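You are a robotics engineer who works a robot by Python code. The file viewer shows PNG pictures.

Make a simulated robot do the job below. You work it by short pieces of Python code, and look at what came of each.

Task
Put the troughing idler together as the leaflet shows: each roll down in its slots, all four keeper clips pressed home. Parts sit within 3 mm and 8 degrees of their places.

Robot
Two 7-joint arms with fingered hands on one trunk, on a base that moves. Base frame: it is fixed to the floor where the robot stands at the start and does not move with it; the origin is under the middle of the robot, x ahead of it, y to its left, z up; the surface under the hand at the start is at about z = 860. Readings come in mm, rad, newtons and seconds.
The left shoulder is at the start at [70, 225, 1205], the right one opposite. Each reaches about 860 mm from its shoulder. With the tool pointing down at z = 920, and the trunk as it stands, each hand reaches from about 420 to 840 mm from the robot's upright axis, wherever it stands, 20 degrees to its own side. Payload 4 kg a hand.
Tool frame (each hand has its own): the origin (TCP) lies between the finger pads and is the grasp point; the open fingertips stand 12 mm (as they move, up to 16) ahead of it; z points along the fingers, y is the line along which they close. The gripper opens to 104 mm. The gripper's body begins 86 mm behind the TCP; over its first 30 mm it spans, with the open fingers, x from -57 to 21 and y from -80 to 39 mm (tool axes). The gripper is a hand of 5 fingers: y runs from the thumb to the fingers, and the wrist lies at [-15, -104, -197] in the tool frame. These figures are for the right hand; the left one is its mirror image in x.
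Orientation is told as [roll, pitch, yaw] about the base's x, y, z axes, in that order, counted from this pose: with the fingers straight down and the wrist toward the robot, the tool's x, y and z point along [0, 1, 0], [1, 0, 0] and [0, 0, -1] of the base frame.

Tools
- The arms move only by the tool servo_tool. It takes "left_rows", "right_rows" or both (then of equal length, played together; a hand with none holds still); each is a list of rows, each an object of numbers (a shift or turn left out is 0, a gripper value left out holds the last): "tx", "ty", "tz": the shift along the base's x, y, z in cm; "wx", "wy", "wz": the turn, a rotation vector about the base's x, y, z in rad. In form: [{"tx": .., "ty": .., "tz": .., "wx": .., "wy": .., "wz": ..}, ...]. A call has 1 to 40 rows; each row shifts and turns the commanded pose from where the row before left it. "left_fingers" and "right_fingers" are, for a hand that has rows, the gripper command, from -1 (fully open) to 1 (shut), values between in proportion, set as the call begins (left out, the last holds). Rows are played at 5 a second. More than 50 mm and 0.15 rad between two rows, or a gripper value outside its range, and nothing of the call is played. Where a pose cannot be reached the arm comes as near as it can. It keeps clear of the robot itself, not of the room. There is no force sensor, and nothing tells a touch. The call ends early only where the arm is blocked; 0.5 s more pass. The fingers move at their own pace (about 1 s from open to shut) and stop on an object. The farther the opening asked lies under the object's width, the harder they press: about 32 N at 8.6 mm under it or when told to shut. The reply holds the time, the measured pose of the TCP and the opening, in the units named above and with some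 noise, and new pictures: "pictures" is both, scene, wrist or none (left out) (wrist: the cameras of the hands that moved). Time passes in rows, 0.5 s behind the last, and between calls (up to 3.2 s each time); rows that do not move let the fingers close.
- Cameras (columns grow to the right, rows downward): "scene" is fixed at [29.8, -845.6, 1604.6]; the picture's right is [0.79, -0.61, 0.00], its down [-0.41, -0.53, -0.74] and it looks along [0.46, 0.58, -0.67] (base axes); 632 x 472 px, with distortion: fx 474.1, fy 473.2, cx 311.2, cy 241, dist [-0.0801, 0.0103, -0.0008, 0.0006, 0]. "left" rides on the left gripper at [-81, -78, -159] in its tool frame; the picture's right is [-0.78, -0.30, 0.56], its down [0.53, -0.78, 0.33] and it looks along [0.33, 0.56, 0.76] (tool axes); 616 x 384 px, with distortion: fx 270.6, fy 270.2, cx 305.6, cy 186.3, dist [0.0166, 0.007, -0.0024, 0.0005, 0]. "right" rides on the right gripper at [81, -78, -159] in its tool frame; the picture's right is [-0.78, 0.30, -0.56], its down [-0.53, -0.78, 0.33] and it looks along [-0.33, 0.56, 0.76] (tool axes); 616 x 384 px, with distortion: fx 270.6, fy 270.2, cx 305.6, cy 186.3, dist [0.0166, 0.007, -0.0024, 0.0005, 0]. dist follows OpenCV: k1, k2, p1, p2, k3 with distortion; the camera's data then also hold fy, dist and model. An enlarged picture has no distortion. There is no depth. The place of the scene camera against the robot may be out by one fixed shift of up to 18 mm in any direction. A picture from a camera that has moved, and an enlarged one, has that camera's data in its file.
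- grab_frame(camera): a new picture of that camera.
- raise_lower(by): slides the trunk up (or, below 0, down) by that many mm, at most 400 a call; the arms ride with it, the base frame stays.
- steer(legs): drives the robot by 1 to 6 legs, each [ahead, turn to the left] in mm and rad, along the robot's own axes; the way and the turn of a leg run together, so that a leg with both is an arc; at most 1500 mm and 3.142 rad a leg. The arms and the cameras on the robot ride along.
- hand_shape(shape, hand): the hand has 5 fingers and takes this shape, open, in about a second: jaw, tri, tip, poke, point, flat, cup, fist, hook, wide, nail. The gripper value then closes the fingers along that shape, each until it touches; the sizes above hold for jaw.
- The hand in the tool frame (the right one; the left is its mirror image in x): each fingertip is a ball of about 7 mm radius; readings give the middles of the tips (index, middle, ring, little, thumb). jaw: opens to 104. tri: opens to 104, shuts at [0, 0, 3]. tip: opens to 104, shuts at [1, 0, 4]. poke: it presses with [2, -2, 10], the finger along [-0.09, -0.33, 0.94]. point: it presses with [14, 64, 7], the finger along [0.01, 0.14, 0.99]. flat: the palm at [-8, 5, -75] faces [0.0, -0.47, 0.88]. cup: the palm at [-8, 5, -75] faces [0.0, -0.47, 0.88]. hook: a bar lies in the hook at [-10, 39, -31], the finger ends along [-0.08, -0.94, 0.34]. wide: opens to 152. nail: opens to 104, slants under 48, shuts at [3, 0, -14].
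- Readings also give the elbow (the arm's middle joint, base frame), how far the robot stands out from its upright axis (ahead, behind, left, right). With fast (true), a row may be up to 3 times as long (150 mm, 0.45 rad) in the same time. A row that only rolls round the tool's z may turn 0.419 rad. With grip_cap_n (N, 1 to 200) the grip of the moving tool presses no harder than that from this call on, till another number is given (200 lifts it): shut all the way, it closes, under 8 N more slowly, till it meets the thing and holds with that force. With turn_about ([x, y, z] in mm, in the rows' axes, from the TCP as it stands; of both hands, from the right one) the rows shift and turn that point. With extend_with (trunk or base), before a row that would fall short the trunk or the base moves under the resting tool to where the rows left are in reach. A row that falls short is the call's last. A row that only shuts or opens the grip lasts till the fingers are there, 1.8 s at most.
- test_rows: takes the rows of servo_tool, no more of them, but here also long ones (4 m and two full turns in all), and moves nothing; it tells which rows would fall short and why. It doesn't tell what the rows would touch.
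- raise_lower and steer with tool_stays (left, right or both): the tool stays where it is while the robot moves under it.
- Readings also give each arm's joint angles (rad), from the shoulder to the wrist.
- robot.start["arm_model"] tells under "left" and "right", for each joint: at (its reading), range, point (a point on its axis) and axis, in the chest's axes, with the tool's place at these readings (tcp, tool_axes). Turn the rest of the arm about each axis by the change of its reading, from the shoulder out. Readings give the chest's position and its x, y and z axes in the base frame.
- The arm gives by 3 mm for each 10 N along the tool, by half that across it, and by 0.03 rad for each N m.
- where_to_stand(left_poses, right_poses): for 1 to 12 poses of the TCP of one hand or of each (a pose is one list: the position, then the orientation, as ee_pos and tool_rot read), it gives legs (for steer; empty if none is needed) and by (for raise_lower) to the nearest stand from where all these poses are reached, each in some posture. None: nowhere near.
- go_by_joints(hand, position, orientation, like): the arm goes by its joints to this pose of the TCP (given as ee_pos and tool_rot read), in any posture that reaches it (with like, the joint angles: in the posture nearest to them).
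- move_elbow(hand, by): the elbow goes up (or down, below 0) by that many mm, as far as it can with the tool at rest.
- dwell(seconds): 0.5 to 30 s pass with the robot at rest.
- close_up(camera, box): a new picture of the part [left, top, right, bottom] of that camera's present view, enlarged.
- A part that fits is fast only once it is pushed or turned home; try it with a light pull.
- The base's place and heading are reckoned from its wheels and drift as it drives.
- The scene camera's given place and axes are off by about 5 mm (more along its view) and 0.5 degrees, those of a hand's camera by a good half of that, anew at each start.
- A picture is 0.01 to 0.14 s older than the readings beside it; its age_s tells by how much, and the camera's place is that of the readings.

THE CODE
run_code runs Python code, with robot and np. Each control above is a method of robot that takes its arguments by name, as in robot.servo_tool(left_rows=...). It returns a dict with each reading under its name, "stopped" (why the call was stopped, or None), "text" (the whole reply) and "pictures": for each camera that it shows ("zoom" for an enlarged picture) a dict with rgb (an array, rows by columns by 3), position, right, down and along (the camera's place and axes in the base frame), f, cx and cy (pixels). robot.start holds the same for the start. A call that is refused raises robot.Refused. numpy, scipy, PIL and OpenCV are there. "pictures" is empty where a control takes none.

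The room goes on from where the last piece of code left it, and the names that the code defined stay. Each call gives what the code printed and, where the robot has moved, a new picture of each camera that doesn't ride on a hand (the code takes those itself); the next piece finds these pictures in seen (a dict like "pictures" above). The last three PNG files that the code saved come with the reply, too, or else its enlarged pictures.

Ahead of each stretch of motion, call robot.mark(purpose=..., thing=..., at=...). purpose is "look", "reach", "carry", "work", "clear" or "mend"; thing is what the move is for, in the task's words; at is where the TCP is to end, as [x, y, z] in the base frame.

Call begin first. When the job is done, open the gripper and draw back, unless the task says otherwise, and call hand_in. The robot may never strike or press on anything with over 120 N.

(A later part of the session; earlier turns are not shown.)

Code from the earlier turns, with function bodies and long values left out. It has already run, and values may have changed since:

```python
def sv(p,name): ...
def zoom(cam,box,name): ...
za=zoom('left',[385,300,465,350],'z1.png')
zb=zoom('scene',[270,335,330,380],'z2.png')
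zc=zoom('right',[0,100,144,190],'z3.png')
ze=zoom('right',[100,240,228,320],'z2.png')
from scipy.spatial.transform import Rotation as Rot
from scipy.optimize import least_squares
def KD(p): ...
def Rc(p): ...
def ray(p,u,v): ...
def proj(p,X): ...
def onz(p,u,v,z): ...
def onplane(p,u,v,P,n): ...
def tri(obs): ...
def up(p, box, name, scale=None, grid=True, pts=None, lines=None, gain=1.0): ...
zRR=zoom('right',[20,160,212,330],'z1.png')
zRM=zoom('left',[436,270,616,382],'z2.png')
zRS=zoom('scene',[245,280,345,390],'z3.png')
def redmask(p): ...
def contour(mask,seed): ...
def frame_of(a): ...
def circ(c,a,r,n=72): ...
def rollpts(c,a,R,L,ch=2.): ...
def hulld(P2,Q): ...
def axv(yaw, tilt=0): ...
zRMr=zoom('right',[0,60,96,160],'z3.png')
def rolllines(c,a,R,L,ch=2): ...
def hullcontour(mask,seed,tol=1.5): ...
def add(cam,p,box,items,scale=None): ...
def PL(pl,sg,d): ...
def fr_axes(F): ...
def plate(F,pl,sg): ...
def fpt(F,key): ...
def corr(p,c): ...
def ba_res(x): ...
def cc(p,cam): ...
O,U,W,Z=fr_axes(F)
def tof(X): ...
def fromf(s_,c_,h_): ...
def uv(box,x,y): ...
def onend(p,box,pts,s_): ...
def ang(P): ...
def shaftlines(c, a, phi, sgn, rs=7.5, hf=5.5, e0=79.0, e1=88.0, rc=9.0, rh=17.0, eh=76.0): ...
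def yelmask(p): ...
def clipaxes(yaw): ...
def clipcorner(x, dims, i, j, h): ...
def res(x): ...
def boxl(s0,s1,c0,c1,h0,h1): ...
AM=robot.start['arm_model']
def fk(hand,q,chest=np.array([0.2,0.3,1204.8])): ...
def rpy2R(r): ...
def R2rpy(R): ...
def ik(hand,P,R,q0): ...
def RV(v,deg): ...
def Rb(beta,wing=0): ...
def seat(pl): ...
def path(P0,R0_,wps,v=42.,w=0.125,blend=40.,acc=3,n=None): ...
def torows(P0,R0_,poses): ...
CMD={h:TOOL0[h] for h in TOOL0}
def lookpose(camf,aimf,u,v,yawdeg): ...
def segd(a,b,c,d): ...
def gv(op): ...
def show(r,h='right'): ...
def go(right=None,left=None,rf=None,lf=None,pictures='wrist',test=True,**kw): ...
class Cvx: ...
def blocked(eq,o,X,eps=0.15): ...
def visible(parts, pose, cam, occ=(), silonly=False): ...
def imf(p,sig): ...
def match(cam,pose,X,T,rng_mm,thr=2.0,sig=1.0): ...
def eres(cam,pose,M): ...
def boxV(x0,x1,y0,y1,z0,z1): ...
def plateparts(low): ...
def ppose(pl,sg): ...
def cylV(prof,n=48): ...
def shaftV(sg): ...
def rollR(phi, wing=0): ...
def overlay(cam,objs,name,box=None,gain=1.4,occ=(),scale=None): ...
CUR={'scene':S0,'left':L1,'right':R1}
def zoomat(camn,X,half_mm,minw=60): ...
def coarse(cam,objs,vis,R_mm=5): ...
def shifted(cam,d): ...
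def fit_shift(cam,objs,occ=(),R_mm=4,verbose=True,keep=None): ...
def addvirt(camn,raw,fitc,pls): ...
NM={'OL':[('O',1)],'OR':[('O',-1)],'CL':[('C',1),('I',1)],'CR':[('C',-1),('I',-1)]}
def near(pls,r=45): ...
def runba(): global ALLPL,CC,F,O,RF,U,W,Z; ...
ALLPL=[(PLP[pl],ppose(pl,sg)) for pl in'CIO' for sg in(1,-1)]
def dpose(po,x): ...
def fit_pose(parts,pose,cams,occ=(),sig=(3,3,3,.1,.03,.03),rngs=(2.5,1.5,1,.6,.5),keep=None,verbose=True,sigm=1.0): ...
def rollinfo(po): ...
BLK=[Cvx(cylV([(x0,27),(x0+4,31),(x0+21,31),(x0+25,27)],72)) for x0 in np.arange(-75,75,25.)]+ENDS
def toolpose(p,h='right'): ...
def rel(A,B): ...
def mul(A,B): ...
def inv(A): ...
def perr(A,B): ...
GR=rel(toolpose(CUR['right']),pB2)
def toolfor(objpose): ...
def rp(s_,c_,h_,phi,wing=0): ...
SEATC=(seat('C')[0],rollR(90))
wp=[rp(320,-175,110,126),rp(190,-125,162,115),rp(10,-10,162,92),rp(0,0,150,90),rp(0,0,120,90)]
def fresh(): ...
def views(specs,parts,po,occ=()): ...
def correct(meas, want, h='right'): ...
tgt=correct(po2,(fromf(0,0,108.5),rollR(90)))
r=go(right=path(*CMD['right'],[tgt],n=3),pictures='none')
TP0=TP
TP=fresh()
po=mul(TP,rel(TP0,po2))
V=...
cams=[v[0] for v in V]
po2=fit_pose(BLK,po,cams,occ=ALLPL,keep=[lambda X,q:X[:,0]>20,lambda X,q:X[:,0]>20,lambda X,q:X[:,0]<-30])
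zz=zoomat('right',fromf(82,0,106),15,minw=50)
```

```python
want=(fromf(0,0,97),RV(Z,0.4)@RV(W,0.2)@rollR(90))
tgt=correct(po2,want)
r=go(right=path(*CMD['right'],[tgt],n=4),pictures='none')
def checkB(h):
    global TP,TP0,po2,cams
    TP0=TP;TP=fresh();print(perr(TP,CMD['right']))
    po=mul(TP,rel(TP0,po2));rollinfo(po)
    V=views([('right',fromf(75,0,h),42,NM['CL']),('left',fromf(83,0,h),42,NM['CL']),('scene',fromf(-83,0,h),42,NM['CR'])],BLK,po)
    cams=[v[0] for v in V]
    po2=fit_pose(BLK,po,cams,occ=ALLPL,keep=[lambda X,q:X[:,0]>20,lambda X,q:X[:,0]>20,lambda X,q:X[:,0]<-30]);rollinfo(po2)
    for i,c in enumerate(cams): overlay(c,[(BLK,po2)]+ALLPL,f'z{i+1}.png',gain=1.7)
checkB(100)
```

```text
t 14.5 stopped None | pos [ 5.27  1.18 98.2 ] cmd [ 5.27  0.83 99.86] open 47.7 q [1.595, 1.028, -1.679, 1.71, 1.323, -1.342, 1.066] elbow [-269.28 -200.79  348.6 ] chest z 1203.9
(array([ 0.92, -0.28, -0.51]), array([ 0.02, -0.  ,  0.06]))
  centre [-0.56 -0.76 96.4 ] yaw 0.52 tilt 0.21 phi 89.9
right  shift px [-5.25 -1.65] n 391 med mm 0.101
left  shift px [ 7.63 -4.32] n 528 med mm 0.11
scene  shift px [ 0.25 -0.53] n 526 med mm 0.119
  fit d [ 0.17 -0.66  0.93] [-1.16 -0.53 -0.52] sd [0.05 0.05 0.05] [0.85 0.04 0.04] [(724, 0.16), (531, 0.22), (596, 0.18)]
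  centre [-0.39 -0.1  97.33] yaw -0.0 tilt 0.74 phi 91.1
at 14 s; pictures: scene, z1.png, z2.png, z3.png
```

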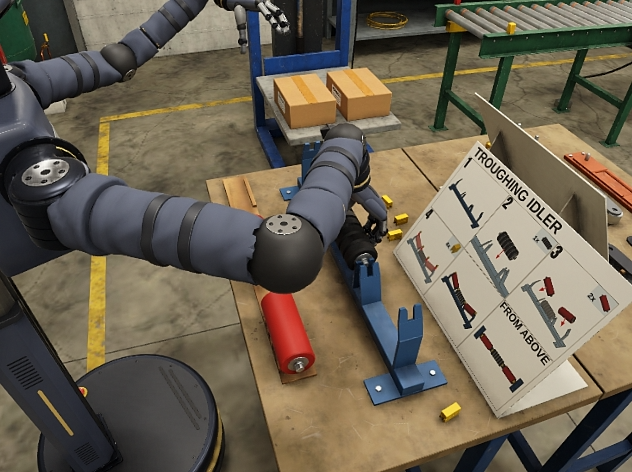

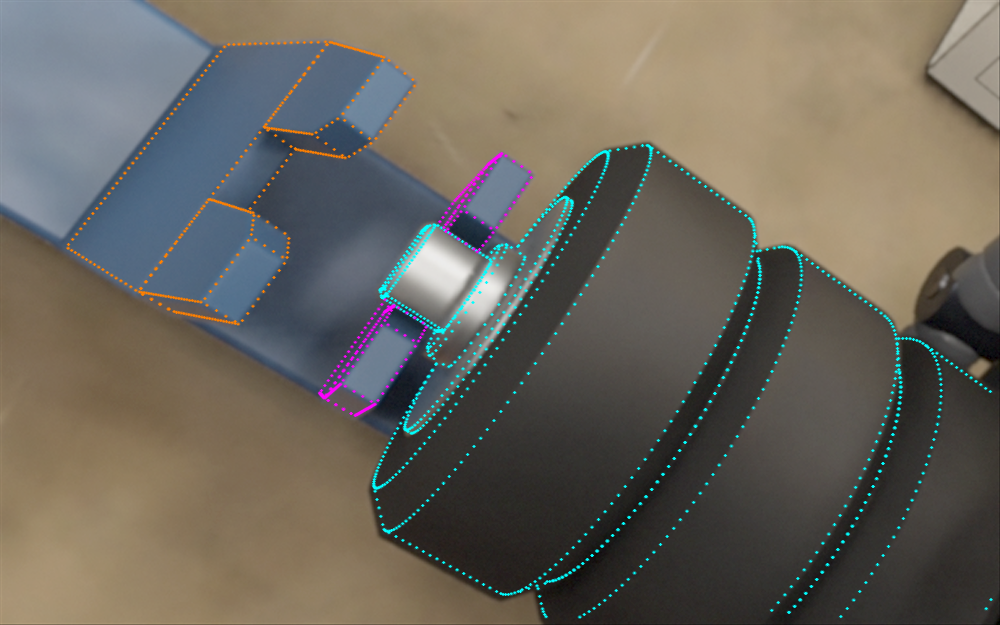

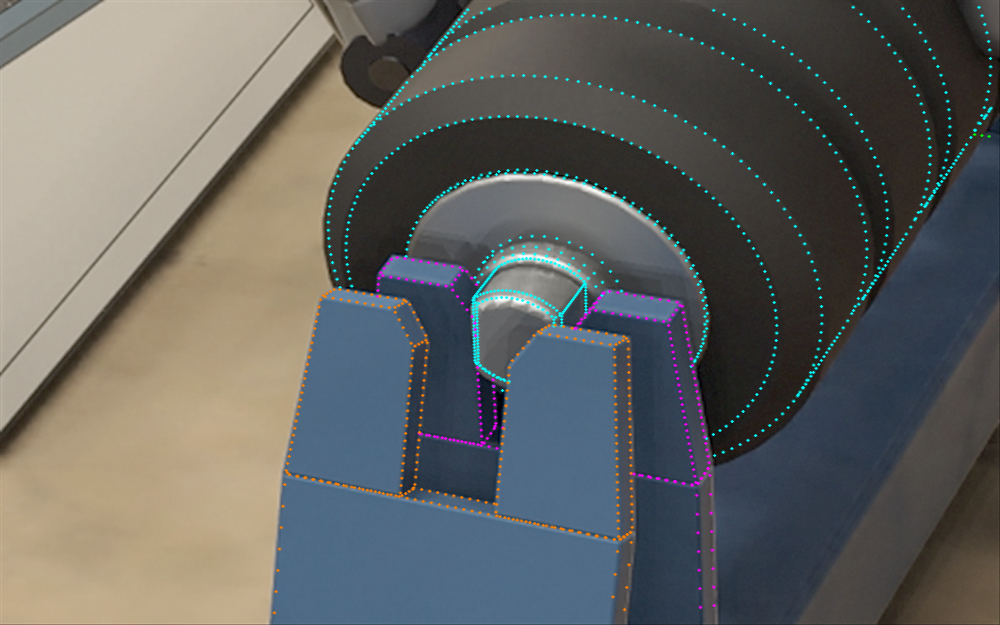

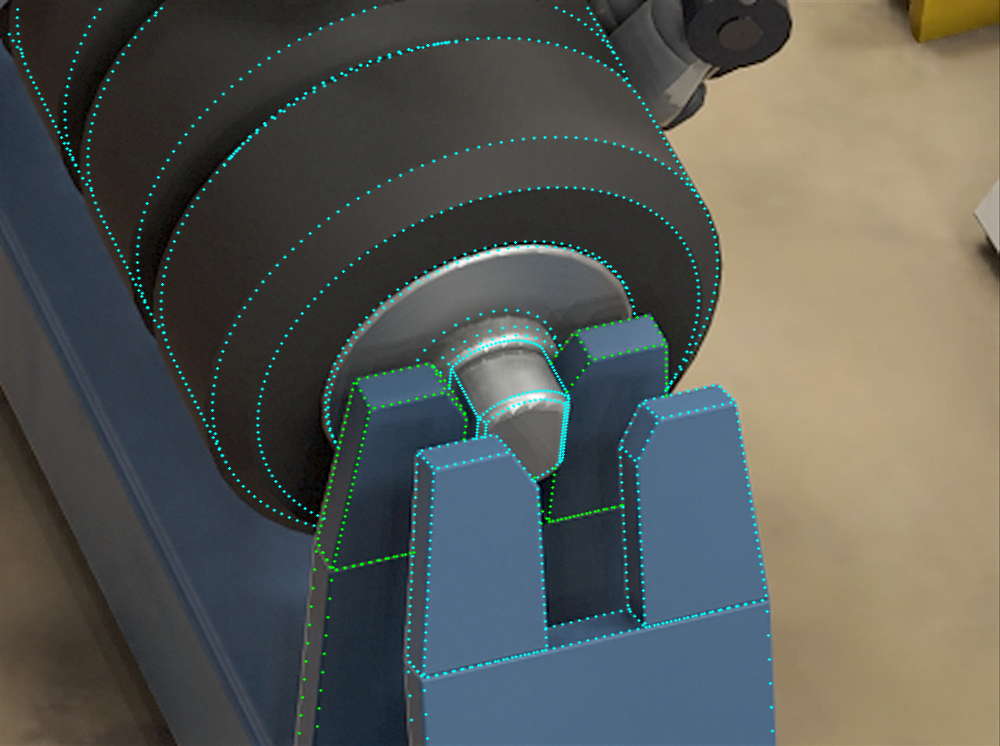

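```python
tgt=(CMD['right'][0]-Z*13.0+U*0.3,RV(W,-0.4)@CMD['right'][1])
r=go(right=path(*CMD['right'],[tgt],n=3),pictures='none')
checkB(92)
```

```text
t 15.3 stopped None | pos [ 5.33  1.05 88.3 ] cmd [ 5.57  0.83 86.86] open 47.7 q [1.574, 1.023, -1.682, 1.705, 1.307, -1.323, 1.073] elbow [-268.6 -198.7  346.9] chest z 1204.0
(array([1.19, 0.05, 2.71]), array([-0.03,  0.26,  0.06]))
  centre [ 0.18  0.23 87.57] yaw -0.0 tilt 0.6 phi 91.1
right  shift px [-4.28 -3.53] n 401 med mm 0.141
left  shift px [ 7.94 -4.46] n 512 med mm 0.129
scene  shift px [ 0.   -0.52] n 544 med mm 0.123
  fit d [-0.12  0.09 -0.71] [-1.22  0.76 -0.14] sd [0.05 0.05 0.05] [1.55 0.05 0.04] [(686, 0.17), (412, 0.17), (521, 0.16)]
  centre [ 0.06  0.15 86.86] yaw -0.17 tilt -0.16 phi 92.4
at 15 s; pictures: scene, z1.png, z2.png, z3.png
```

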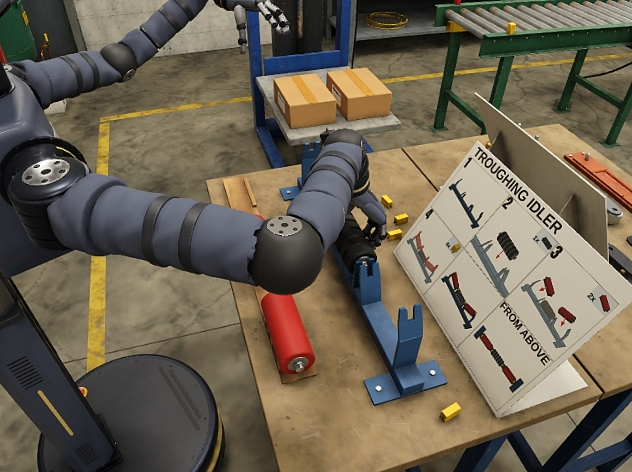

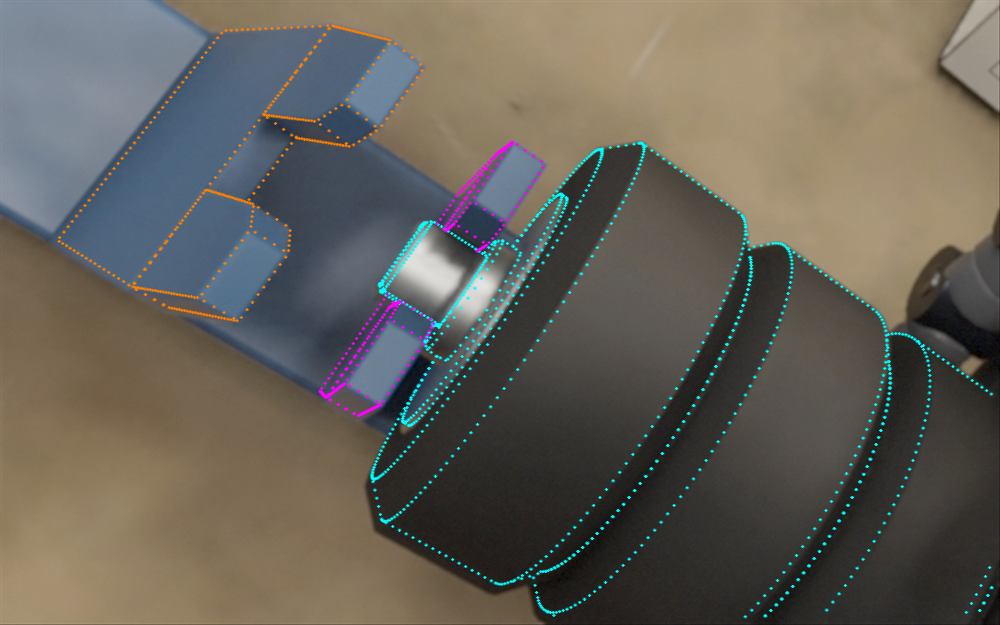

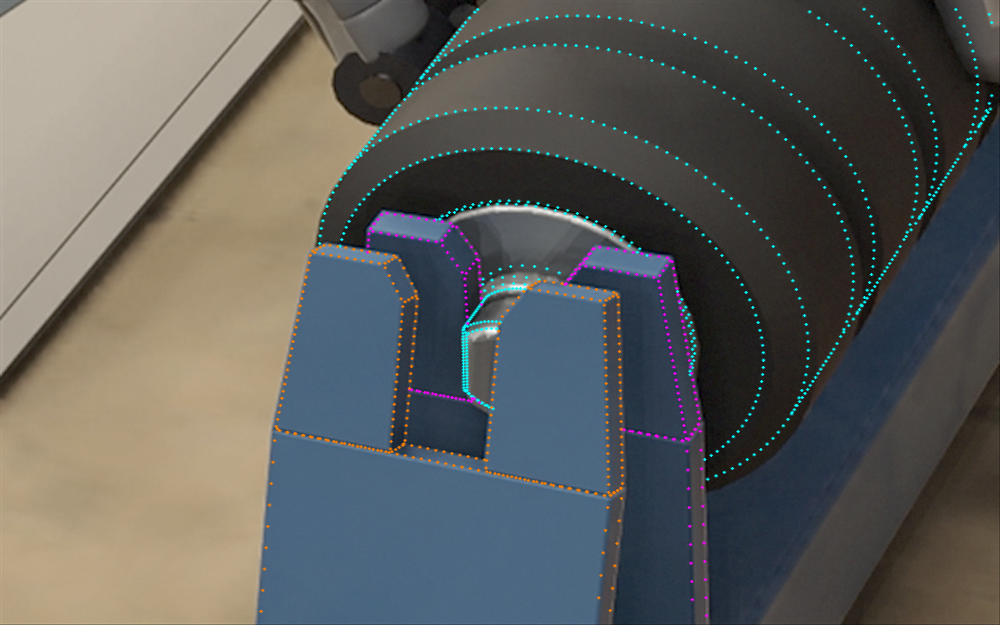

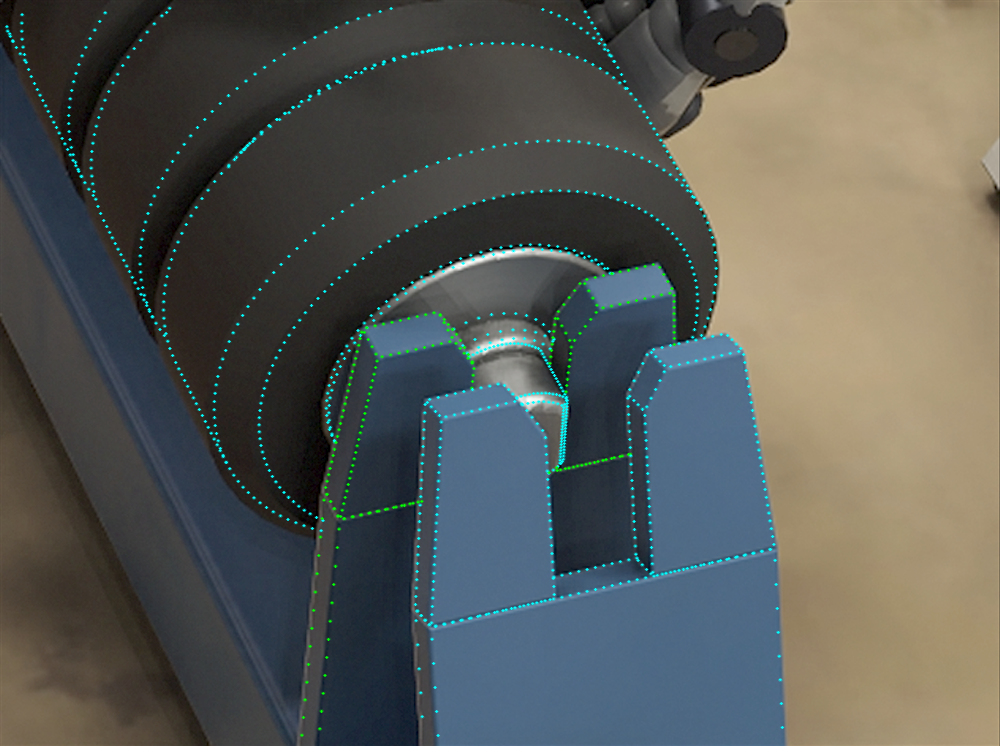

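```python
ENDS=[Cvx(shaftV(sg),sharp=28,step=.5) for sg in(-1,1)]+[Cvx(cylV([(sg*75.8,9.1),(sg*78.9,9.1),(sg*79.6,8.4)],36)) for sg in(-1,1)]+[Cvx(cylV([(sg*75,18.8),(sg*75.8,18.8)])) for sg in(-1,1)]
RED=[Cvx(cylV([(-75,29.4),(-73,31.4),(73,31.4),(75,29.4)],72))]+ENDS
BLK=[Cvx(cylV([(x0,27.5),(x0+4,31.5),(x0+21,31.5),(x0+25,27.5)],72)) for x0 in np.arange(-75,75,25.)]+ENDS
pM=(fromf(85,-175,39),rollR(4));pR=(fromf(-150,-175,39),rollR(36))
zm=zoomat('left',pM[0]+80*U,36,minw=50)
cams=[cc(zm,'left'),cc(zRM,'left'),cc(zc,'right'),cc(zRMr,'right'),cc(za,'left')]
pM=fit_pose(RED,pM,cams);rollinfo(pM)
overlay(cams[0],[(RED,pM)],'z1.png')
zm2=zoomat('left',pR[0]+80*U,36,minw=50)
cams=[cc(zm2,'left'),cc(zRR,'right'),cc(zb,'scene'),cc(zRS,'scene'),cc(ze,'right')]
pR=fit_pose(RED,pR,cams);rollinfo(pR)
overlay(cams[0],[(RED,pR)],'z2.png')
bM=-21
RM_=Rb(bM);PM=pM[0]+4*U-RM_[:,2]*1.5
preM=PM-RM_[:,2]*70
P0,R0c=CMD['right']
pth=path(P0,R0c,[(P0-R0c[:,2]*65,R0c),(fromf(70,-150,160),RM_),(preM,RM_)],blend=35)
pth2=path(preM,RM_,[(PM,RM_)],n=2)
GRm=rel((PM,RM_),pM)
def wingpose(sg,n_,a_=0,c_=0):
    P,a,n=seat(sg);return P+n*n_+a*a_+W*c_,rollR(90,sg)
tf=lambda po:mul(po,inv(GRm))
pth3=path(PM,RM_,[tf((pM[0]+Z*70,rollR(8))),tf((fromf(150,-110,175),rollR(55,.6))),tf(wingpose(1,65)),tf(wingpose(1,0))],v=48,w=.145)
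print(len(pth),len(pth3))
print(robot.test_rows(right_rows=torows(P0,R0c,pth+pth2+pth3))['text'])
```

```text
fit d [ 0.28  0.39 -0.59] [3.8  0.19 0.3 ] sd [0.03 0.04 0.03] [0.62 0.02 0.04] [(639, 0.14), (563, 0.19), (427, 0.16), (532, 0.16), (250, 0.15)]
  centre [  85.28 -175.62   39.34] yaw 0.2 tilt 0.29 phi 0.2
  fit d [-0.27  0.73 -0.55] [-2.21  0.18  0.3 ] sd [0.04 0.04 0.03] [0.63 0.02 0.04] [(634, 0.18), (547, 0.34), (656, 0.17), (784, 0.24), (305, 0.12)]
  centre [-150.27 -175.87   39.27] yaw 0.32 tilt 0.14 phi 38.2
10 16
right hand would fall short: row 24, 25, 26 (row 24: joint 3, 6 at its end (1 is at the shoulder); short by 4.0 mm and 0.035 rad; another posture of the arm reaches the last pose; with extend_with the robot looks for a place from which the rows are in reach)
right fingertips at the last pose, as now bent (base frame): [[619.0, -152.0, 1014.0], [613.0, -167.0, 1008.0], [604.0, -180.0, 1004.0], [586.0, -189.0, 1001.0], [600.0, -127.0, 950.0]]
at 15 s; pictures: scene, z1.png, z2.png
```

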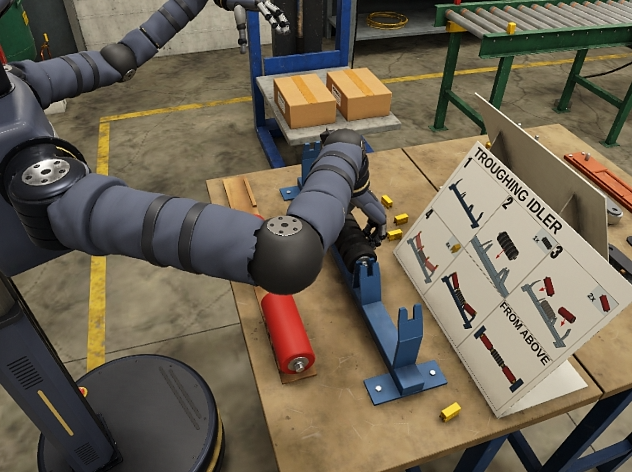

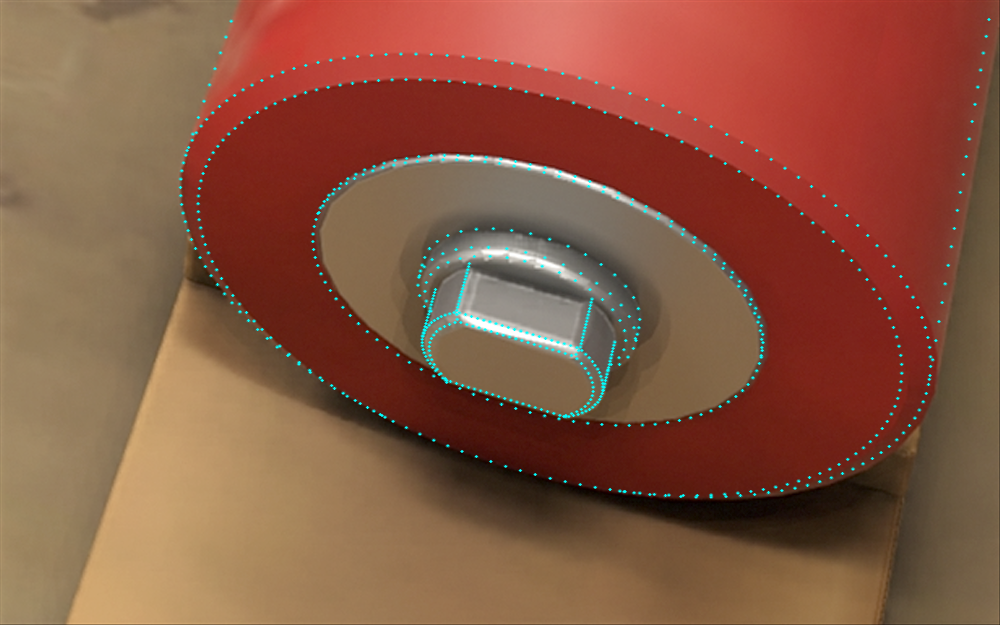

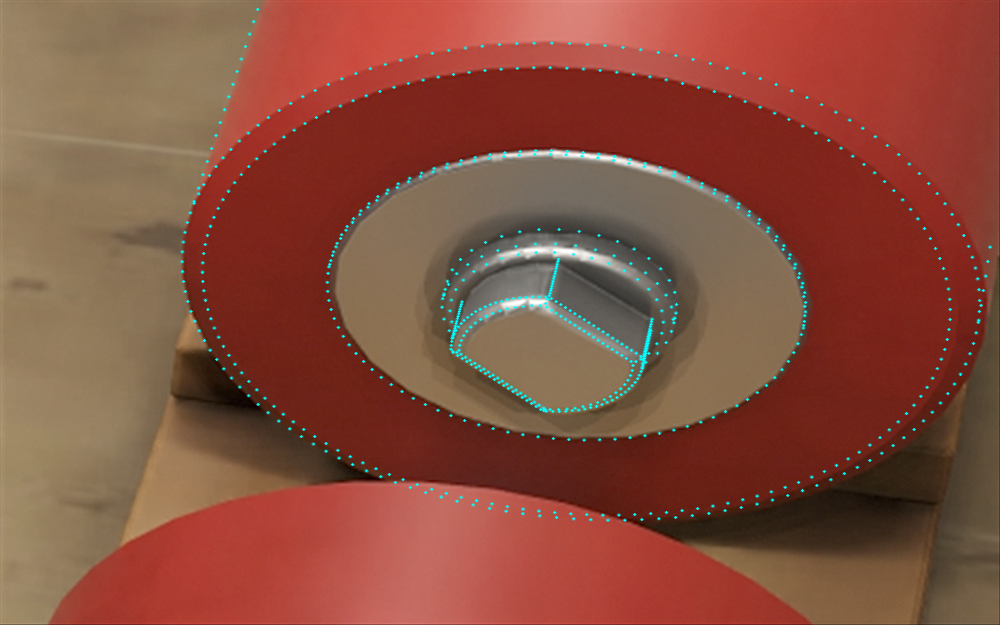

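```python
def fit_phi(cam,po,sgn,verbose=True,occ=(),parts_all=RED):
    sh=[ENDS[0 if sgn<0 else 1]];x=np.zeros(3)
    f=lambda x:(shifted(cam,x[:2]),dpose(po,np.r_[0,0,0,x[2],0,0]))
    for rng in(.8,.6,.4,.3):
        c,p_=f(x);X,T=visible(sh,p_,c,[(parts_all,p_)]+list(occ));m=abs(X[:,0])>80;M=match(c,p_,X[m],T[m],rng,thr=1.2)
        s=least_squares(lambda x:eres(*f(x),M),x,loss='cauchy',f_scale=.15,x_scale=[1,1,.02]);x=s.x
    if verbose: print('  phi fit',x[:2],'n',len(s.fun),'med',round(np.median(abs(s.fun)),3),end='');rollinfo(f(x)[1])
    return f(x)[1]
for c,sg in((cc(zm,'left'),1),(cc(zc,'right'),-1),(cc(za,'left'),1)): fit_phi(c,(pM[0],rollR(3)),sg)
for c,sg in((cc(zm2,'left'),1),(cc(zb,'scene'),-1)): fit_phi(c,(pR[0],rollR(37)),sg)
SH=np.array([70,-224.5,1204.])
def ikswivel(P,R,psi,q0,hand='right',dz=0):
    rg=np.array(AM[hand]['range']);ch=np.array([0.2,0.3,1204.8+dz]);S_=SH+[0,0,dz]
    wr=P+R@[-15,-104,-197];a=(wr-S_)/np.linalg.norm(wr-S_);d=-Z-a*(-Z@a);d/=np.linalg.norm(d);o=np.cross(d,a)
    e=np.cos(np.radians(psi))*d+np.sin(np.radians(psi))*o;n=np.cross(a,e)
    def f(q):
        p,r,pts=fk(hand,q,ch);v=pts[3]-S_;v=v-a*(v@a);v/=np.linalg.norm(v)
        return np.r_[p-P,200*Rot.from_matrix(r@R.T).as_rotvec(),100*(v-e)]
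    s=least_squares(f,q0);q=s.x
    return q,np.min(np.r_[q-rg[:,0],rg[:,1]-q]),fk(hand,q,ch)[2][3],np.linalg.norm(s.fun)
def sweep(name,P,R,psis=(0,15,30,45,60,75,90,105,120)):
    print(name);q=np.array([.3,.3,-.3,1.8,0,-1.2,1.])
    for psi in psis:
        q,m,el,e=ikswivel(P,R,psi,q);print('  ',psi,q,'margin',round(m,2),'elbow',np.round(tof(el)),'' if e<1 else 'ERR')
sweep('now',*CMD['right'],psis=(30,60,90,105))
sweep('RM pick',PM,RM_)
sweep('RM hover',*tf(wingpose(1,50)))
```

```text
phi fit [ 3.51 -0.26] n 189 med 0.082  centre [  85.28 -175.62   39.34] yaw -0.0 tilt 0.0 phi 179.0
  phi fit [1.4  1.81] n 178 med 0.114  centre [  85.28 -175.62   39.34] yaw -0.0 tilt 0.0 phi 177.4
  phi fit [ 1.08 -2.28] n 120 med 0.084  centre [  85.28 -175.62   39.34] yaw -0.0 tilt 0.0 phi 7.3
  phi fit [ 0.61 -0.69] n 198 med 0.155  centre [-150.27 -175.87   39.27] yaw -0.0 tilt 0.0 phi 38.6
  phi fit [3.08 1.77] n 181 med 0.082  centre [-150.27 -175.87   39.27] yaw -0.0 tilt 0.0 phi 38.1
now
   30 [ 0.67  0.51 -0.2   1.7   0.49 -2.    0.55] margin 0.01 elbow [-155. -235.  131.] 
   60 [ 0.88  0.85 -0.7   1.7   0.92 -1.74  0.87] margin 0.27 elbow [-236. -215.  213.] 
   90 [ 1.45  1.02 -1.53  1.7   1.25 -1.38  1.05] margin 0.63 elbow [-265. -200.  326.] 
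   105 [ 1.8   0.98 -2.    1.7   1.41 -1.19  1.1 ] margin 0.56 elbow [-257. -197.  385.] 
RM pick
   0 [ 0.25 -0.04 -0.15  2.22 -0.17 -2.22  0.39] margin -0.21 elbow [ -28. -384.   33.] 
   15 [ 0.3   0.18 -0.28  2.22  0.12 -2.22  0.69] margin -0.22 elbow [ -90. -347.   42.] 
   30 [ 0.38  0.4  -0.43  2.22  0.39 -2.16  0.98] margin -0.15 elbow [-144. -308.   68.] 
   45 [ 0.51  0.59 -0.63  2.22  0.62 -2.05  1.22] margin -0.04 elbow [-188. -270.  111.] 
   60 [ 0.71  0.76 -0.88  2.22  0.8  -1.89  1.42] margin 0.12 elbow [-219. -235.  166.] 
   75 [ 1.    0.87 -1.22  2.22  0.94 -1.71  1.58] margin 0.3 elbow [-235. -206.  230.] 
   90 [ 1.35  0.9  -1.63  2.22  1.05 -1.5   1.71] margin 0.3 elbow [-234. -185.  299.] 
   105 [ 1.7   0.85 -2.03  2.22  1.13 -1.29  1.83] margin 0.3 elbow [-216. -173.  368.] 
   120 [ 1.96  0.71 -2.34  2.22  1.2  -1.07  1.93] margin 0.22 elbow [-184. -171.  433.] 
RM hover
   0 [ 0.12 -0.05 -0.41  1.9  -1.51 -0.84  1.55] margin 0.35 elbow [ -34. -427.   23.] 
   15 [ 0.22  0.13 -0.58  1.9  -1.39 -1.06  1.58] margin 0.53 elbow [ -76. -379.   30.] 
   30 [ 0.35  0.29 -0.77  1.9  -1.26 -1.27  1.64] margin 0.62 elbow [-110. -328.   51.] 
   45 [ 0.52  0.42 -0.99  1.9  -1.14 -1.48  1.72] margin 0.53 elbow [-133. -278.   85.] 
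   60 [ 0.73  0.51 -1.24  1.9  -0.99 -1.67  1.82] margin 0.34 elbow [-143. -232.  130.] 
   75 [ 0.96  0.55 -1.52  1.9  -0.82 -1.84  1.96] margin 0.17 elbow [-139. -193.  181.] 
   90 [ 1.2   0.53 -1.81  1.9  -0.62 -1.98  2.13] margin 0.02 elbow [-122. -164.  236.] 
   105 [ 1.42  0.46 -2.07  1.9  -0.38 -2.09  2.35] margin -0.08 elbow [ -94. -147.  292.] 
   120 [ 1.6   0.34 -2.31  1.9  -0.11 -2.14  2.6 ] margin -0.13 elbow [ -55. -143.  343.]
at 15 s; pictures: none, as the robot has not moved
```

```python
bz=[0,0,616,384];c_=cc(zm,'left')
P=onend(c_,bz,[(568,416),(445,381),(578,347),(462,312)],85.3+88);print(ang(P[:2]),ang(P[2:]))
up(c_,[240,150,410,270],'z1.png',gain=1.3)
ps=(15,30,45,60,75,90,105,120)
sweep('RM right wing',seat(-1)[0]+seat(-1)[2]*40,Rb(68,-1),ps)
sweep('RR pick',pR[0],Rb(-18),ps)
sweep('RR left wing',seat(1)[0]+seat(1)[2]*40,Rb(34,1),ps)
sweep('RR right wing',seat(-1)[0]+seat(-1)[2]*40,Rb(34,-1),ps)
```

```text
-2.316467742802226 0.6710865976357032
RM right wing
   15 [-0.21  0.11  0.66  2.14 -2.    0.32  1.97] margin 0.37 elbow [-141. -504.   24.] 
   30 [-0.34  0.29  0.54  2.14 -2.57  0.13  2.66] margin 0.29 elbow [-207. -517.   46.] 
   45 [-0.45  0.49  0.45  2.14 -4.05  0.19  4.27] margin -1.27 elbow [-268. -517.   81.] 
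   60 [-0.56  0.69  0.37  2.14 -4.33  0.4   4.68] margin -1.68 elbow [-321. -505.  126.] 
   75 [-0.66  0.9   0.31  2.14 -4.37  0.62  4.85] margin -1.85 elbow [-362. -481.  178.] 
   90 [-0.78  1.11  0.28  2.14 -4.34  0.84  4.97] margin -1.97 elbow [-388. -447.  234.] 
   105 [-0.97  1.33  0.32  2.14 -4.3   1.06  5.08] margin -2.08 elbow [-397. -405.  291.] 
   120 [-2.11  1.51  1.31  2.14 -4.23  1.27  5.2 ] margin -2.19 elbow [-388. -359.  343.] 
RR pick
   15 [-0.02  0.28  0.59  2.34  0.37 -2.11  0.05] margin -0.11 elbow [-171. -427.   33.] 
   30 [-0.16  0.48  0.52  2.34  0.57 -2.    0.3 ] margin 0.01 elbow [-240. -441.   60.] 
   45 [-0.29  0.69  0.48  2.34  0.73 -1.85  0.51] margin 0.16 elbow [-300. -447.  104.] 
   60 [-0.44  0.9   0.47  2.34  0.85 -1.67  0.68] margin 0.17 elbow [-349. -444.  160.] 
   75 [-0.65  1.1   0.53  2.34  0.94 -1.48  0.84] margin 0.17 elbow [-383. -433.  225.] 
   90 [-1.04  1.29  0.78  2.34  1.   -1.28  0.98] margin 0.11 elbow [-400. -415.  296.] 
   105 [-2.03  1.39  1.63  2.34  1.03 -1.07  1.12] margin -0.88 elbow [-398. -390.  366.] 
   120 [-2.95  1.27  2.41  2.34  1.03 -0.86  1.28] margin -1.8 elbow [-378. -361.  432.] 
RR left wing
   15 [ 0.36  0.13 -0.4   2.1  -0.46 -1.34  0.94] margin 0.41 elbow [ -64. -335.   47.] 
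   30 [ 0.46  0.33 -0.56  2.1  -0.38 -1.44  1.15] margin 0.41 elbow [-112. -292.   73.] 
   45 [ 0.61  0.5  -0.76  2.1  -0.28 -1.51  1.38] margin 0.41 elbow [-150. -250.  113.] 
   60 [ 0.82  0.64 -1.02  2.1  -0.17 -1.56  1.6 ] margin 0.41 elbow [-176. -214.  167.] 
   75 [ 1.08  0.73 -1.32  2.1  -0.05 -1.59  1.83] margin 0.41 elbow [-188. -184.  229.] 
   90 [ 1.37  0.74 -1.66  2.1   0.07 -1.59  2.07] margin 0.41 elbow [-185. -164.  295.] 
   105 [ 1.66  0.69 -1.99  2.1   0.19 -1.55  2.3 ] margin 0.41 elbow [-166. -154.  362.] 
   120 [ 1.89  0.57 -2.27  2.1   0.3  -1.5   2.53] margin 0.3 elbow [-135. -156.  424.] 
RR right wing
   15 [ 0.03  0.31  0.51  2.31  0.14 -1.21 -0.2 ] margin 0.21 elbow [-171. -408.   37.] 
   30 [-0.08  0.51  0.44  2.31  0.14 -1.18  0.06] margin 0.21 elbow [-239. -417.   64.] 
   45 [-0.2   0.73  0.38  2.31  0.12 -1.15  0.33] margin 0.21 elbow [-299. -420.  107.] 
   60 [-0.32  0.94  0.35  2.31  0.1  -1.12  0.6 ] margin 0.21 elbow [-347. -415.  163.] 
   75 [-0.49  1.16  0.38  2.31  0.07 -1.1   0.87] margin 0.21 elbow [-379. -404.  229.] 
   90 [-0.86  1.37  0.61  2.31  0.03 -1.09  1.15] margin 0.21 elbow [-394. -386.  299.] 
   105 [-2.41  1.45  2.03  2.31 -0.01 -1.08  1.43] margin -1.25 elbow [-390. -364.  370.] 
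   120 [-3.21  1.27  2.7   2.31 -0.05 -1.09  1.7 ] margin -2.05 elbow [-367. -338.  435.]
at 15 s; pictures: z1.png
```

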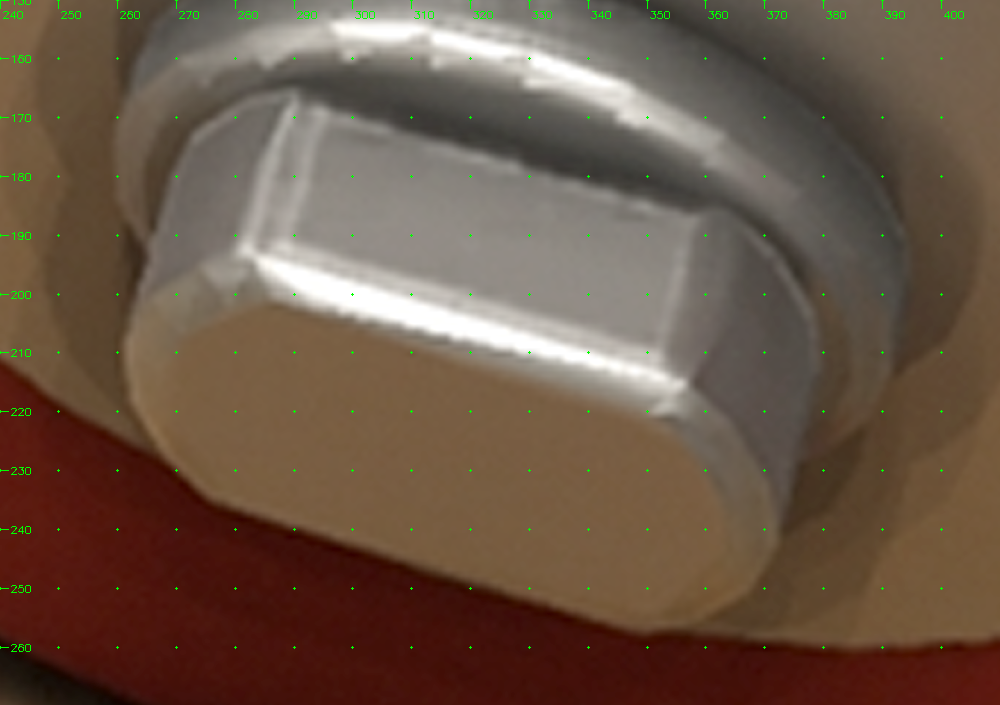

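```python
pM=(fromf(85.2,-175.6,39.3),rollR(0.5))
bM=-22
RM_=Rb(bM);PM=pM[0]+4*U-RM_[:,2]*2
preM=PM-RM_[:,2]*70
GRm=rel((PM,RM_),pM)
pth=path(P0,R0c,[(P0-R0c[:,2]*65,R0c),(fromf(70,-150,160),RM_),(preM,RM_)],blend=35,v=50)
pth2=path(preM,RM_,[(PM,RM_)],n=2)
def tst(poses,start=None):
    t=robot.test_rows(right_rows=torows(*(start or CMD['right']),poses))['text'];return t.split('\n')[0]
for nm,wp in dict(
 a=[tf((pM[0]+Z*70,rollR(8))),tf((fromf(150,-110,175),rollR(55,.6))),tf(wingpose(1,65)),tf(wingpose(1,0))],
 b=[tf((pM[0]+Z*70,rollR(8))),tf((fromf(100,-90,170),rollR(80,0))),tf(wingpose(1,50)),tf(wingpose(1,0))],
 c=[tf((pM[0]+Z*70,rollR(8))),tf((fromf(160,-60,180),rollR(20,1))),tf(wingpose(1,50)),tf(wingpose(1,0))],
 d=[tf((pM[0]+Z*60,rollR(8))),tf((fromf(120,-100,130),rollR(70,1))),tf(wingpose(1,45,0,-30)),tf(wingpose(1,40)),tf(wingpose(1,0))]).items():
    p3=path(PM,RM_,wp,v=48,w=.13);print(nm,len(pth)+2,len(p3),tst(pth+pth2+p3))
```

```text
a 11 17 right hand would fall short: row 25, 26 (row 25: joint 3, 6 at its end (1 is at the shoulder); short by 18.0 mm and 0.105 rad; another posture of the arm reaches the last pose; with extend_with the robot looks for a place from which the rows are in reach)
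b 11 18 right hand would fall short: row 23, 24 (row 23: joint 3, 6 at its end (1 is at the shoulder); short by 10.0 mm and 0.122 rad; another posture of the arm reaches the last pose; with extend_with the robot looks for a place from which the rows are in reach)
c 11 18 every row is in reach
d 11 17 every row is in reach
at 15 s; pictures: scene
```

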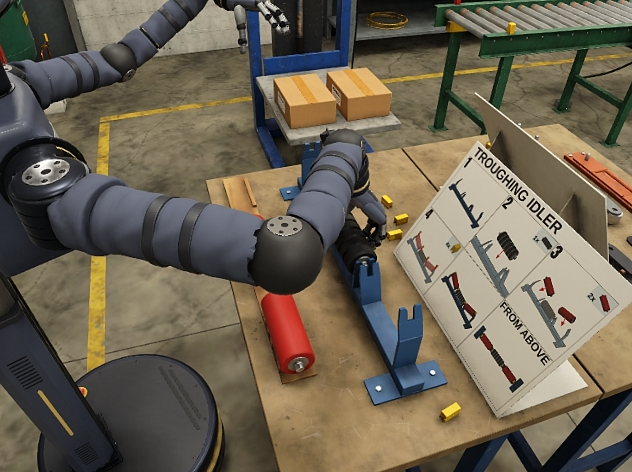

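```python
robot.mark(purpose='clear',thing='black centre roll',at=list(P0-R0c[:,2]*60))
r=go(right=[CMD['right']],rf=gv(82),test=False,pictures='none')
robot.mark(purpose='reach',thing='red wing roll',at=list(PM))
r=go(right=path(P0,R0c,[(P0-R0c[:,2]*70,R0c),(fromf(70,-150,160),RM_),(preM,RM_)],blend=30,v=40))
print(r['right_fingertips'])
TP=fresh();print(perr(TP,CMD['right']))
a1=zoomat('right',pM[0]+50*U,50);a2=zoomat('right',pM[0]+83*U,16,minw=50)
cams=[cc(a1,'right')]
pM1=fit_pose(RED,pM,cams,sig=(3,3,3,.01,.003,.003));rollinfo(pM1)
overlay(cams[0],[(RED,pM1)],'z1.png');sv(CUR['right'],'z3.png')
V=views([('left',fromf(83,0,92),42,NM['CL'])],BLK,SEATC)
pb=fit_pose(BLK,SEATC,[V[0][0]],occ=ALLPL,sig=(.5,3,3,.01,.002,.002));rollinfo(pb)
overlay(V[0][0],[(BLK,pb)]+ALLPL,'z2.png',gain=1.7)
```

```text
t 17.2 stopped None | pos [ 3.66  0.61 87.8 ] cmd [ 5.57  0.83 86.86] open 79.9 q [1.569, 1.025, -1.682, 1.705, 1.306, -1.319, 1.073] elbow [-265.83 -196.75  344.3 ] chest z 1204.5
t 19.9 stopped None | pos [  88.94 -149.65  106.7 ] cmd [  89.2  -148.63  106.06] open 79.9 q [1.662, 0.916, -1.721, 2.164, 1.311, -1.487, 1.627] elbow [-235.94 -182.18  357.2 ] chest z 1198.5
[[6.0, 47.5, 3.8], [-10.7, 48.6, 3.5], [-27.2, 47.9, 0.6], [-41.9, 49.5, -13.9], [0.2, -48.6, 2.8]]
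(array([ 0.91, -2.03, -0.04]), array([-0.08, -0.  ,  0.14]))
  fit d [ 0.93  1.18 -1.3 ] [ 2.66 -0.06 -0.22] sd [0.07 0.69 0.1 ] [1.67 0.09 0.18] [(493, 0.11)]
  centre [  86.13 -176.92   40.47] yaw -0.06 tilt -0.22 phi 177.8
left  shift px [ 3.37 -5.48] n 522 med mm 0.11
  fit d [4.56 1.38 2.39] [-0.05 -0.37  0.09] sd [0.66 0.18 0.41] [0.87 0.16 0.1 ] [(599, 0.05)]
  centre [ 4.56 -1.38 88.31] yaw 0.09 tilt 0.37 phi 90.1
at 20 s; pictures: scene, z1.png, z3.png, z2.png
```

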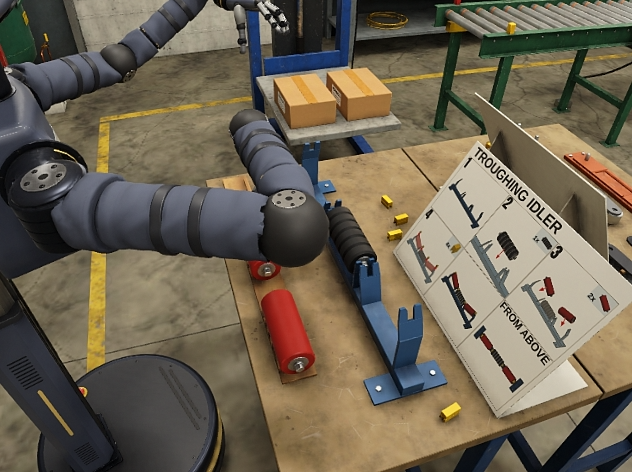

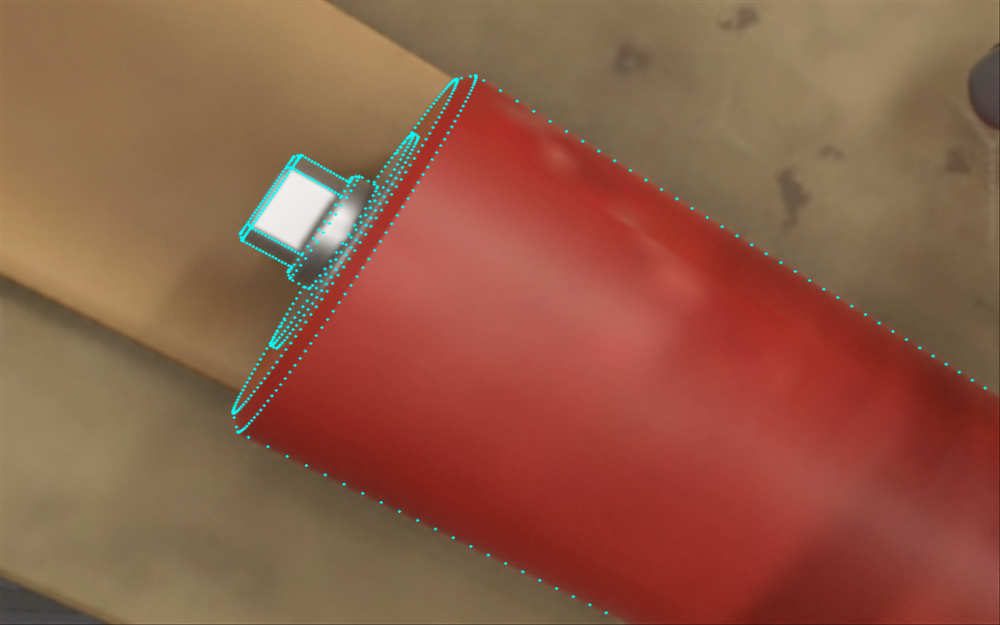

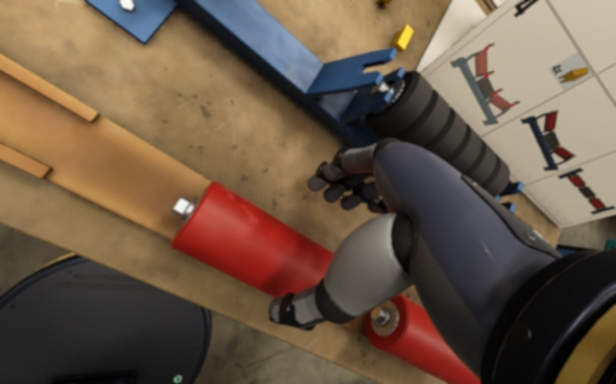

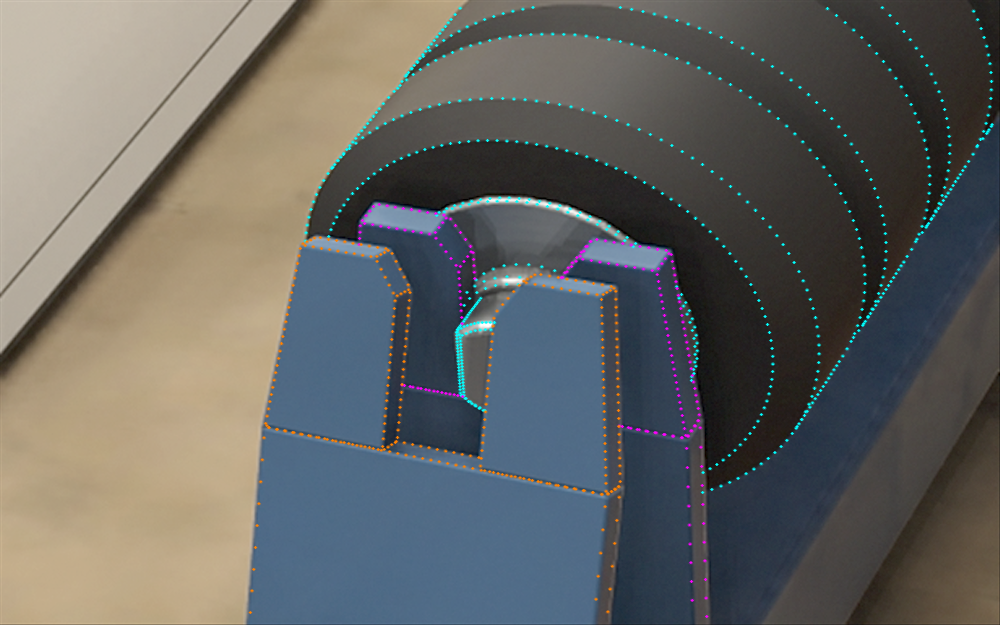

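```python
RED=[Cvx(cylV([(-75,29.7),(-73,31.7),(73,31.7),(75,29.7)],72))]+ENDS
BLK=[Cvx(cylV([(x0,27.7),(x0+4,31.7),(x0+21,31.7),(x0+25,27.7)],72)) for x0 in np.arange(-75,75,25.)]+ENDS
pM=(fromf(85.5,-176.0,39.3),rollR(0))
PM=pM[0]+3.5*U-RM_[:,2]*1.5
r=go(right=path(*CMD['right'],[(PM,RM_)],v=28,acc=2),pictures='none')
r=go(right=[CMD['right']],rf=1.0,test=False,pictures='none');print(r['right_fingertips'])
TP=fresh();print(perr(TP,CMD['right']))
a1=zoomat('right',pM[0]+50*U,50);a3=zoomat('left',pM[0]+80*U,36,minw=50);a4=zoomat('scene',pM[0]-80*U,36,minw=50)
cams=[cc(a1,'right'),cc(a3,'left'),cc(a4,'scene')]
po2=fit_pose(RED,pM,cams,keep=[lambda X,q:X[:,0]>20,lambda X,q:X[:,0]>20,lambda X,q:X[:,0]<-50]);rollinfo(po2)
fit_phi(cams[1],po2,1);fit_phi(cams[2],po2,-1)
for i,c in enumerate(cams): overlay(c,[(RED,po2)],f'z{i+1}.png',gain=1.5)
print(rel(TP,po2))
```

```text
t 21.4 stopped None | pos [  90.1  -175.43   41.5 ] cmd [  89.   -175.44   40.69] open 79.9 q [1.487, 0.888, -1.792, 2.203, 1.093, -1.412, 1.749] elbow [-226.39 -177.56  329.5 ] chest z 1210.0
t 22.7 stopped None | pos [  91.31 -175.35   42.3 ] cmd [  89.   -175.44   40.69] open 58.2 q [1.489, 0.888, -1.792, 2.203, 1.091, -1.412, 1.747] elbow [-226.39 -177.56  329.5 ] chest z 1210.0
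[[6.2, 37.6, 4.0], [-10.7, 40.2, 3.5], [-27.0, 38.1, -0.1], [-42.4, 36.5, -12.1], [0.3, -35.3, 3.2]]
(array([ 3.56, -0.25,  0.79]), array([-0.14,  0.11,  0.18]))
  fit d [ 0.81 -0.96  0.88] [1.26 0.29 0.94] sd [0.06 0.06 0.03] [0.77 0.02 0.06] [(370, 0.18), (655, 0.12), (364, 0.12)]
  centre [  86.31 -175.12   38.34] yaw 0.28 tilt 0.95 phi 178.7
  phi fit [-0.45 -0.15] n 191 med 0.066  centre [  86.31 -175.12   38.34] yaw 0.28 tilt 0.95 phi 179.5
  phi fit [0.47 0.14] n 167 med 0.074  centre [  86.31 -175.12   38.34] yaw 0.28 tilt 0.95 phi 179.6
(array([-6.26,  1.67,  2.7 ]), array([[ 1.  , -0.01,  0.  ],
       [-0.01, -0.35,  0.94],
       [-0.01, -0.94, -0.35]]))
at 23 s; pictures: scene, z1.png, z2.png, z3.png
```

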